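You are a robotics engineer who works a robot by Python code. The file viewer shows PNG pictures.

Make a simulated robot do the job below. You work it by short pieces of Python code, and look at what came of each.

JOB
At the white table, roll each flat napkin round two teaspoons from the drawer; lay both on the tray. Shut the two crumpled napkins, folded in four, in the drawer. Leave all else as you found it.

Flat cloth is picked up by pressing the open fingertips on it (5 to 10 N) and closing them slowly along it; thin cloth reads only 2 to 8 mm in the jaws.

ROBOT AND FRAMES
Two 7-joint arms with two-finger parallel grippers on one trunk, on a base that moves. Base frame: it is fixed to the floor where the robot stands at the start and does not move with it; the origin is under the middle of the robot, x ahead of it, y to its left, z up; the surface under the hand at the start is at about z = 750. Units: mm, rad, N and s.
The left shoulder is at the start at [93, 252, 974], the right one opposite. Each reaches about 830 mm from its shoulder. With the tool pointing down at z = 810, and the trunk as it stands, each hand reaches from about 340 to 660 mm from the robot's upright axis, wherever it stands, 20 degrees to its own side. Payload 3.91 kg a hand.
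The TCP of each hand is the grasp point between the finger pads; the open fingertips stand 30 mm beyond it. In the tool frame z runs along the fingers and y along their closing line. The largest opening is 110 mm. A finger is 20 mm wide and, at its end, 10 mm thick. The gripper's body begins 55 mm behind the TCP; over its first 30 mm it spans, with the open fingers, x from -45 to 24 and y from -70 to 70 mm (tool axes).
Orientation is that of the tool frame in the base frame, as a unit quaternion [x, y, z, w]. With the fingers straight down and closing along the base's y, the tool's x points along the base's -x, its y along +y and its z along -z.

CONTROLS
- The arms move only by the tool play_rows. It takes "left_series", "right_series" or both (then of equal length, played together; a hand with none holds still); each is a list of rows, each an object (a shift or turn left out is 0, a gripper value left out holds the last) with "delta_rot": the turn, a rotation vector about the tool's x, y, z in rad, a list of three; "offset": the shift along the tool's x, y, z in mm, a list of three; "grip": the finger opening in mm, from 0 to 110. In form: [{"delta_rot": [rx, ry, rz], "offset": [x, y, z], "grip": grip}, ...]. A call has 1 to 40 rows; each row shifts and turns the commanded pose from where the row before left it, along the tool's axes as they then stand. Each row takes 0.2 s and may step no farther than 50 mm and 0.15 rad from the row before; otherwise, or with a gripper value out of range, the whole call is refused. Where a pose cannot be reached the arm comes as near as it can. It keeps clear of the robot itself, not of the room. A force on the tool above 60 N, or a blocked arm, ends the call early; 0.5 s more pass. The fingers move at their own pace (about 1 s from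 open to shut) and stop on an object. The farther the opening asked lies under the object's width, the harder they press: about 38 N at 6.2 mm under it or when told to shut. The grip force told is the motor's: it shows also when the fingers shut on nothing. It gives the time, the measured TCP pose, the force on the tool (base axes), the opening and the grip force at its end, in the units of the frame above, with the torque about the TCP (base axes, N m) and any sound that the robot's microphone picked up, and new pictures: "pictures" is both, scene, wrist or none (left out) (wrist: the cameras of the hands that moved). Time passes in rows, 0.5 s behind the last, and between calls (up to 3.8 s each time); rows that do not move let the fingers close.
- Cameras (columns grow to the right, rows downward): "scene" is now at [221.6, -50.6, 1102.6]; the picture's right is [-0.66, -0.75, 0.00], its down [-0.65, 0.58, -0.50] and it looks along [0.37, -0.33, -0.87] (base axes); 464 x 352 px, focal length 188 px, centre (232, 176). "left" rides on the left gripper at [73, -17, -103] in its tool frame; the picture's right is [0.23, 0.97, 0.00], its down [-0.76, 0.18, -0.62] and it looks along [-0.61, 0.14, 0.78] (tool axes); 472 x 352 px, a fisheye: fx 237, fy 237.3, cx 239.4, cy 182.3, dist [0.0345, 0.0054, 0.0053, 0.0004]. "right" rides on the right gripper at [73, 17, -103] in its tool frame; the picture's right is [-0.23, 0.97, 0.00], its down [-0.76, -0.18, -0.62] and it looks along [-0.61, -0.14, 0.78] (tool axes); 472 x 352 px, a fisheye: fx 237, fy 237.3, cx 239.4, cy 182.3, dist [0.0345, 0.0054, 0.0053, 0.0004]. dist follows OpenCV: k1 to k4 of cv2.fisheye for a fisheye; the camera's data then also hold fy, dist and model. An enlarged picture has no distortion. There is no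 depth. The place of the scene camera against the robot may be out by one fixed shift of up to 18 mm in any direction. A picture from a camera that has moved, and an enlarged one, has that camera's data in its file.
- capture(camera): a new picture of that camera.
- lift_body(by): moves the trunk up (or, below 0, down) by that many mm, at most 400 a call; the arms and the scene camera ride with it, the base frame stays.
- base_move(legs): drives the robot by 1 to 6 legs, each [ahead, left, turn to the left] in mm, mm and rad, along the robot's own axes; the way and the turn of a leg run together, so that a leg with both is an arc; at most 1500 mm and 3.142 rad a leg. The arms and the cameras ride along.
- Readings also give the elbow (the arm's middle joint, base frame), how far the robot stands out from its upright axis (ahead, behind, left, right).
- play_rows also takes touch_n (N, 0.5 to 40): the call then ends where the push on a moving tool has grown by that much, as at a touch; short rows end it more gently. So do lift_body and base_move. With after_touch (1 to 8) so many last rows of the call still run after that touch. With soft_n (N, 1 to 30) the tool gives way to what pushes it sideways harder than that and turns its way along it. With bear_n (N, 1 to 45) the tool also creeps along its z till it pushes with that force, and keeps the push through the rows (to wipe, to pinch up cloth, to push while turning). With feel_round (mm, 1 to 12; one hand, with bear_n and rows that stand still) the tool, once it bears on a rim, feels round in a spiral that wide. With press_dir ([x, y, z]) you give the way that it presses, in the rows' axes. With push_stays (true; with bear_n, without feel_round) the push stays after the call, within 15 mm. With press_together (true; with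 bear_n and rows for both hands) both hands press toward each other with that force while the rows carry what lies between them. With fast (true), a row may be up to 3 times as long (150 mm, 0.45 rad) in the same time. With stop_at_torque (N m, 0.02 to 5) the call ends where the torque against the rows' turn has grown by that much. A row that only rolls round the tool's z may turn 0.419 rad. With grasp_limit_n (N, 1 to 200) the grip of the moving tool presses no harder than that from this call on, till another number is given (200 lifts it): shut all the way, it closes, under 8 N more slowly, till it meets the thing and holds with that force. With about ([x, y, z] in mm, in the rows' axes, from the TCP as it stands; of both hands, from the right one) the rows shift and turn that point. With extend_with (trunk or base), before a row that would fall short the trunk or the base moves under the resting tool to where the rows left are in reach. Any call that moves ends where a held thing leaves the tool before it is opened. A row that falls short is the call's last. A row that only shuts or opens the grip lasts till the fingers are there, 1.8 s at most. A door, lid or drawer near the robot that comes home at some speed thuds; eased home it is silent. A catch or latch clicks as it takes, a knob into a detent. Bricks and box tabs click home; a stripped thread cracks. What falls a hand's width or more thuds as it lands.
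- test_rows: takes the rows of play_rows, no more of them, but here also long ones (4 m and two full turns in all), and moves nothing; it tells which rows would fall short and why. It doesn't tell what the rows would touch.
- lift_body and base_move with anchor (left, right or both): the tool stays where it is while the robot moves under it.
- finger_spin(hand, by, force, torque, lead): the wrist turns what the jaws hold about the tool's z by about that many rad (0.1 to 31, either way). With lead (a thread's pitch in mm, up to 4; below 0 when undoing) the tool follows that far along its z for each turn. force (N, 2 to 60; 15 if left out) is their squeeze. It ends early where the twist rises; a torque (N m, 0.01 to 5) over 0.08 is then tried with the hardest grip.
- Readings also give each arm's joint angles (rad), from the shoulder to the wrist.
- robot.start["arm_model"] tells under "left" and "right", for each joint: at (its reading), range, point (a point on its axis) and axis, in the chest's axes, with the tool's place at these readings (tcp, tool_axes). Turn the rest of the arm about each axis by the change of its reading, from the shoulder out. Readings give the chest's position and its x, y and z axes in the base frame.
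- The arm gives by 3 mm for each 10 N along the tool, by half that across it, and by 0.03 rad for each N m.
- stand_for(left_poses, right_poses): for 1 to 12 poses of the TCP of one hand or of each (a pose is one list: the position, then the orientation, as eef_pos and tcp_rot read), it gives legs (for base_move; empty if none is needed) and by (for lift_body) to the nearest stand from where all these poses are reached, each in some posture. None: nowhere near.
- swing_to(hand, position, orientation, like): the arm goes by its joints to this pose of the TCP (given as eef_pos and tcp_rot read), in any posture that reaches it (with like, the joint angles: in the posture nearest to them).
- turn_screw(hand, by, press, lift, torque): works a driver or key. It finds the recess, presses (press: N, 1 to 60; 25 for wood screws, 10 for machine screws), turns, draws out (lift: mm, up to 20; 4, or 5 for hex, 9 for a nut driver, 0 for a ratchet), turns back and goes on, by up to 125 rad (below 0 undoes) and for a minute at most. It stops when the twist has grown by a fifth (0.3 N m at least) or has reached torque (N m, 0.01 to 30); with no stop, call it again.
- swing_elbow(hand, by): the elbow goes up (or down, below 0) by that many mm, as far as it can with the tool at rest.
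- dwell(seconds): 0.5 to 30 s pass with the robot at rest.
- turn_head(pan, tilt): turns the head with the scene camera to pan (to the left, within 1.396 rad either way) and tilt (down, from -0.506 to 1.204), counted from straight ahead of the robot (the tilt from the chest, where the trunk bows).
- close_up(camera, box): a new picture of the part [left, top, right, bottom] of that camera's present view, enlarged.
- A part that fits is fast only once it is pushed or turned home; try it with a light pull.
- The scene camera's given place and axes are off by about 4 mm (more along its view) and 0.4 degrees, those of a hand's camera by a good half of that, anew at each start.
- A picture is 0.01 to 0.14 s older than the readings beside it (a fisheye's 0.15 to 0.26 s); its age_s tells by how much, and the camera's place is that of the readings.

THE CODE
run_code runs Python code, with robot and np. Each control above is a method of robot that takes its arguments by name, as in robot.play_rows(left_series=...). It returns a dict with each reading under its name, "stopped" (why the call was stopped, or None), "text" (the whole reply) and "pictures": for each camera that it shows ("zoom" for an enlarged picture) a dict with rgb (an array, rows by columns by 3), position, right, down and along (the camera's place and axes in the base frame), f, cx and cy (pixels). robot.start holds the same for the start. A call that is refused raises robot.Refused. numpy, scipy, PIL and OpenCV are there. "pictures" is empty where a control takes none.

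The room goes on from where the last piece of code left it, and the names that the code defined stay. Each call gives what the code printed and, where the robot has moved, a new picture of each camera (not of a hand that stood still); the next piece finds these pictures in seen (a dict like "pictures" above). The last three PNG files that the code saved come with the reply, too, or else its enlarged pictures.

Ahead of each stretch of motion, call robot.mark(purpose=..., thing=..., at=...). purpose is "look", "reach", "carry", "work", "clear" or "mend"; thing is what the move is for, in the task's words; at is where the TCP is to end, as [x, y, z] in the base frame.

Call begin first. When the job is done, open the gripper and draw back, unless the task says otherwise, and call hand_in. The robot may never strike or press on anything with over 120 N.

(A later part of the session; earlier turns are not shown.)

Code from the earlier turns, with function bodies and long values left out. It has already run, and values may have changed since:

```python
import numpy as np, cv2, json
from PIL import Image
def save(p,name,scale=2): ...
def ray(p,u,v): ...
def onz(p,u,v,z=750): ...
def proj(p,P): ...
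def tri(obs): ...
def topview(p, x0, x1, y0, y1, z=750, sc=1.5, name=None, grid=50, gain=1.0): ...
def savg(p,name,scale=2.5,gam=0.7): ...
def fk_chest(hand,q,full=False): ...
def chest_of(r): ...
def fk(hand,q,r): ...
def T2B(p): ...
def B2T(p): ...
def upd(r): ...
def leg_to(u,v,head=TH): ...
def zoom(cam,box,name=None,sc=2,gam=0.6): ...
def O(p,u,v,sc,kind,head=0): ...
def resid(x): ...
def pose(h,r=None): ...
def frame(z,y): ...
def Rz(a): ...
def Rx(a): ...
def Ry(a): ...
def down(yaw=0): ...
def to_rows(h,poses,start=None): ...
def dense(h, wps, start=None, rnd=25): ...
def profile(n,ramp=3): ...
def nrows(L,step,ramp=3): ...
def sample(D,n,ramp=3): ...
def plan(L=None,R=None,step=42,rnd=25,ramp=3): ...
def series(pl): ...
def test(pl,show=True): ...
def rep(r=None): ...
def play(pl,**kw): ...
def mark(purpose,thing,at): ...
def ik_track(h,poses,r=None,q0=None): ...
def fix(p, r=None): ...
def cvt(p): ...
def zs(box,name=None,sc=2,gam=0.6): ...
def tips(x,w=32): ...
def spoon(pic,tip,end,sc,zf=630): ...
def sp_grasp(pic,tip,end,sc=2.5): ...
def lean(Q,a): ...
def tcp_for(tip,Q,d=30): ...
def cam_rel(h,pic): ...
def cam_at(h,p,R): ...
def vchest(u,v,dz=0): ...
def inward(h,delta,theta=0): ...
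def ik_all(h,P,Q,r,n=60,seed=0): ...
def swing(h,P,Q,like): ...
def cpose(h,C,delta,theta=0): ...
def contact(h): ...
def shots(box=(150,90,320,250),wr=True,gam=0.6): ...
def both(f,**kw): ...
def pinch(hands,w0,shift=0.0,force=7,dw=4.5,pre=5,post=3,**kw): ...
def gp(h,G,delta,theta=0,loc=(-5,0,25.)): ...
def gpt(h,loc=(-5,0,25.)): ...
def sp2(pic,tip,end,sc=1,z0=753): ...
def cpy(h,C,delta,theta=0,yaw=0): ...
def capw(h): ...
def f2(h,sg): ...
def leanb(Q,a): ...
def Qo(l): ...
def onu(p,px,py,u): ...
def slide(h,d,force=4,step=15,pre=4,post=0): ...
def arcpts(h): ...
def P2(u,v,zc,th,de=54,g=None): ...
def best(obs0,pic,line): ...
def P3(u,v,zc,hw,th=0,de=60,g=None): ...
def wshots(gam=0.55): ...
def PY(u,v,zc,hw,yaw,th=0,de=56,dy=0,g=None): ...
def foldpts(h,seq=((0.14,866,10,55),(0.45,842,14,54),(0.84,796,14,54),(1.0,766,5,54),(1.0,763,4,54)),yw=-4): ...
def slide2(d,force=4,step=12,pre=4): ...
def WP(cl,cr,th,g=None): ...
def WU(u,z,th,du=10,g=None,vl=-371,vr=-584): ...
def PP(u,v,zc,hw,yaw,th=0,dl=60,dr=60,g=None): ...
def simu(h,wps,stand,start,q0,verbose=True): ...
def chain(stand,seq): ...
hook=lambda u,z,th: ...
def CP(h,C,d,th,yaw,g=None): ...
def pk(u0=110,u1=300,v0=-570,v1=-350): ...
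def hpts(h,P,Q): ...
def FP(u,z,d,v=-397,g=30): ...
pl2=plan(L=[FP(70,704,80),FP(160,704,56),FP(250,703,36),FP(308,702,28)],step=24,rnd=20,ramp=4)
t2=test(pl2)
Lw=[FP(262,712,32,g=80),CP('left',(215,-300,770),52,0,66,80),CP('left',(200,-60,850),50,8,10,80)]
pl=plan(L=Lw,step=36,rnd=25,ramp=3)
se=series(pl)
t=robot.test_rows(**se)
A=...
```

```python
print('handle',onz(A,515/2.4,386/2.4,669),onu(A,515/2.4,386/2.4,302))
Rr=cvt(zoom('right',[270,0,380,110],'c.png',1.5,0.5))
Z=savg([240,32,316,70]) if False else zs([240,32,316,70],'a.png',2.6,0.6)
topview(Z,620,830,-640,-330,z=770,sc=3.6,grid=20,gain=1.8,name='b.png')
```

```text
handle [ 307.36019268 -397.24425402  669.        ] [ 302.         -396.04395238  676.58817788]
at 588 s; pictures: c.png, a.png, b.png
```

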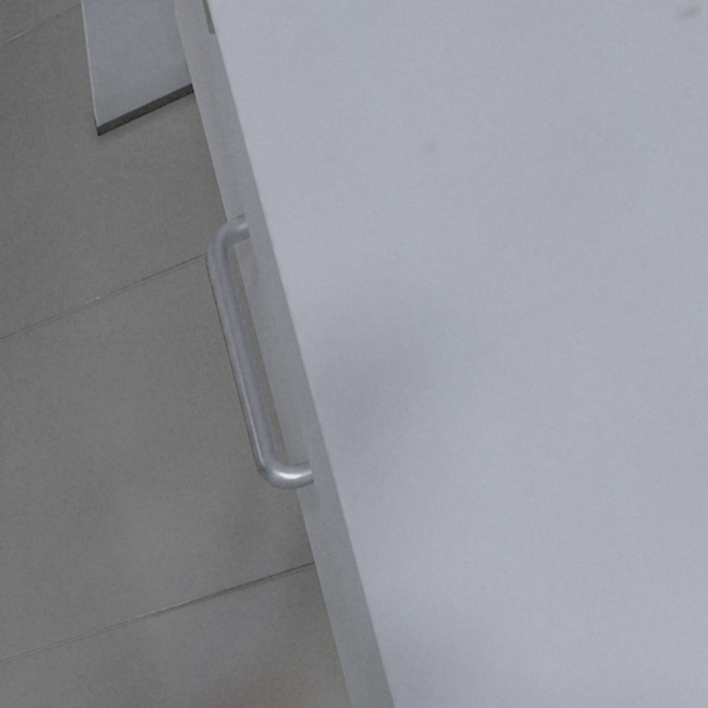

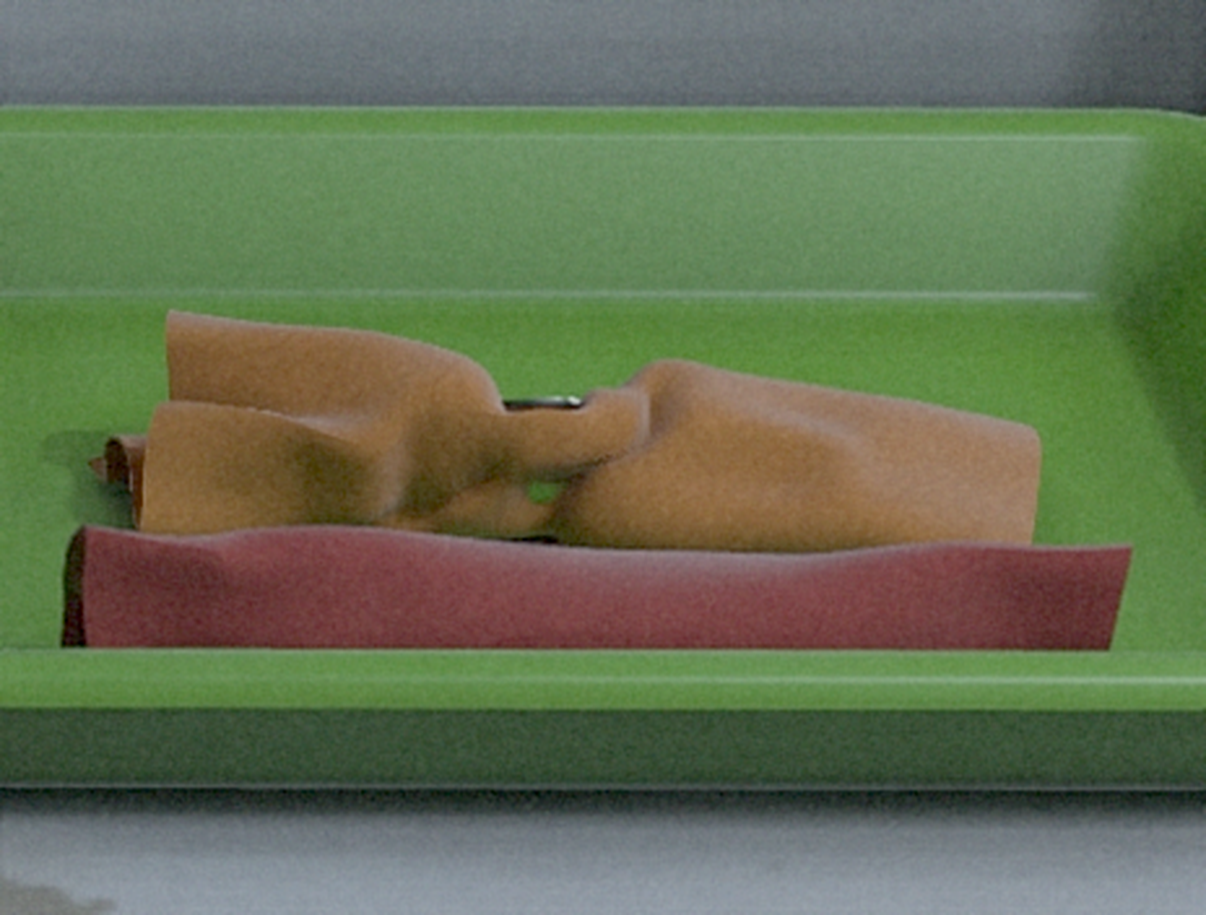

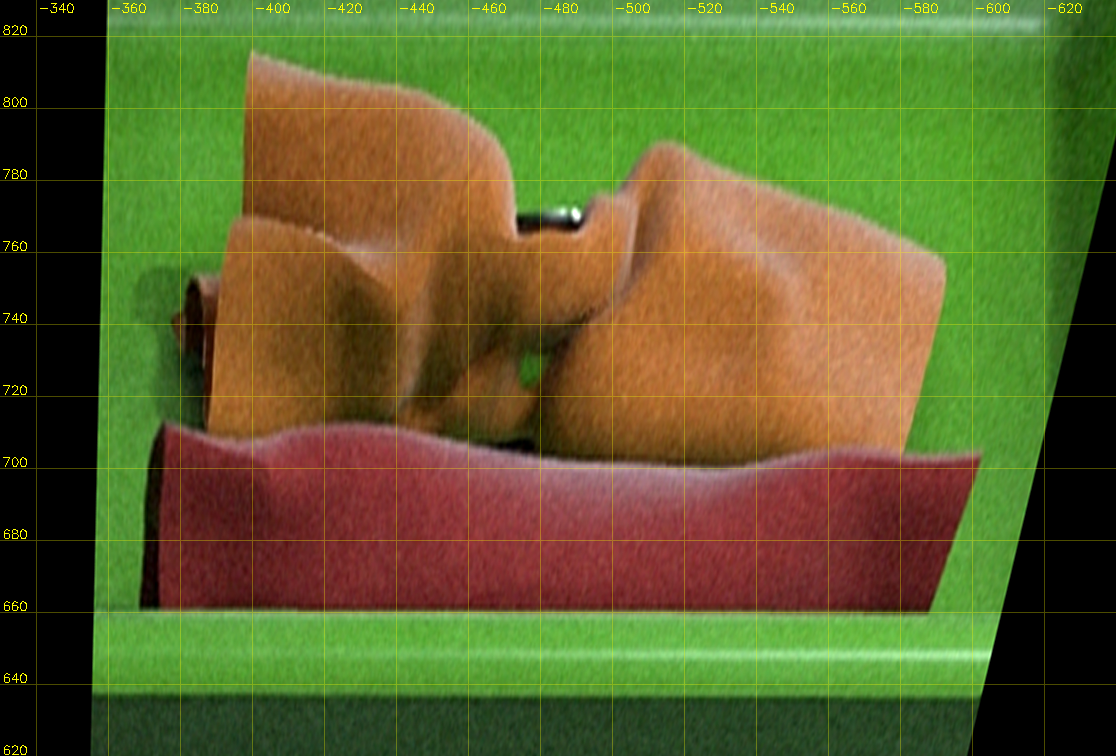

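```python
import os, glob
print(os.getcwd())
fs=sorted(glob.glob('*.png'),key=os.path.getmtime); print(len(fs),fs[:8],fs[-8:])
cand=[]
for f in fs:
    try:
        im=np.asarray(Image.open(f).convert('RGB').resize((116,88))).astype(float)
    except Exception: continue
    R_,G_,B_=im[...,0],im[...,1],im[...,2]
    org=((R_>1.35*G_)&(R_<2.3*G_)&(G_>1.5*B_)&(R_>45)).mean(); grn=((G_>1.3*R_)&(G_>2*B_)&(G_>40)).mean()
    if org>0.03 and grn>0.12: cand.append((f,round(org,2),round(grn,2)))
print(cand)
```

```text
/workdir/runs/start0
6 ['start_scene.png', 'start_right.png', 'start_left.png', 'c.png', 'a.png', 'b.png'] ['start_scene.png', 'start_right.png', 'start_left.png', 'c.png', 'a.png', 'b.png']
[('b.png', np.float64(0.19), np.float64(0.37))]
at 588 s; pictures: none, as the robot has not moved
```

Request:
hand_in()

```text
Handed in.
```

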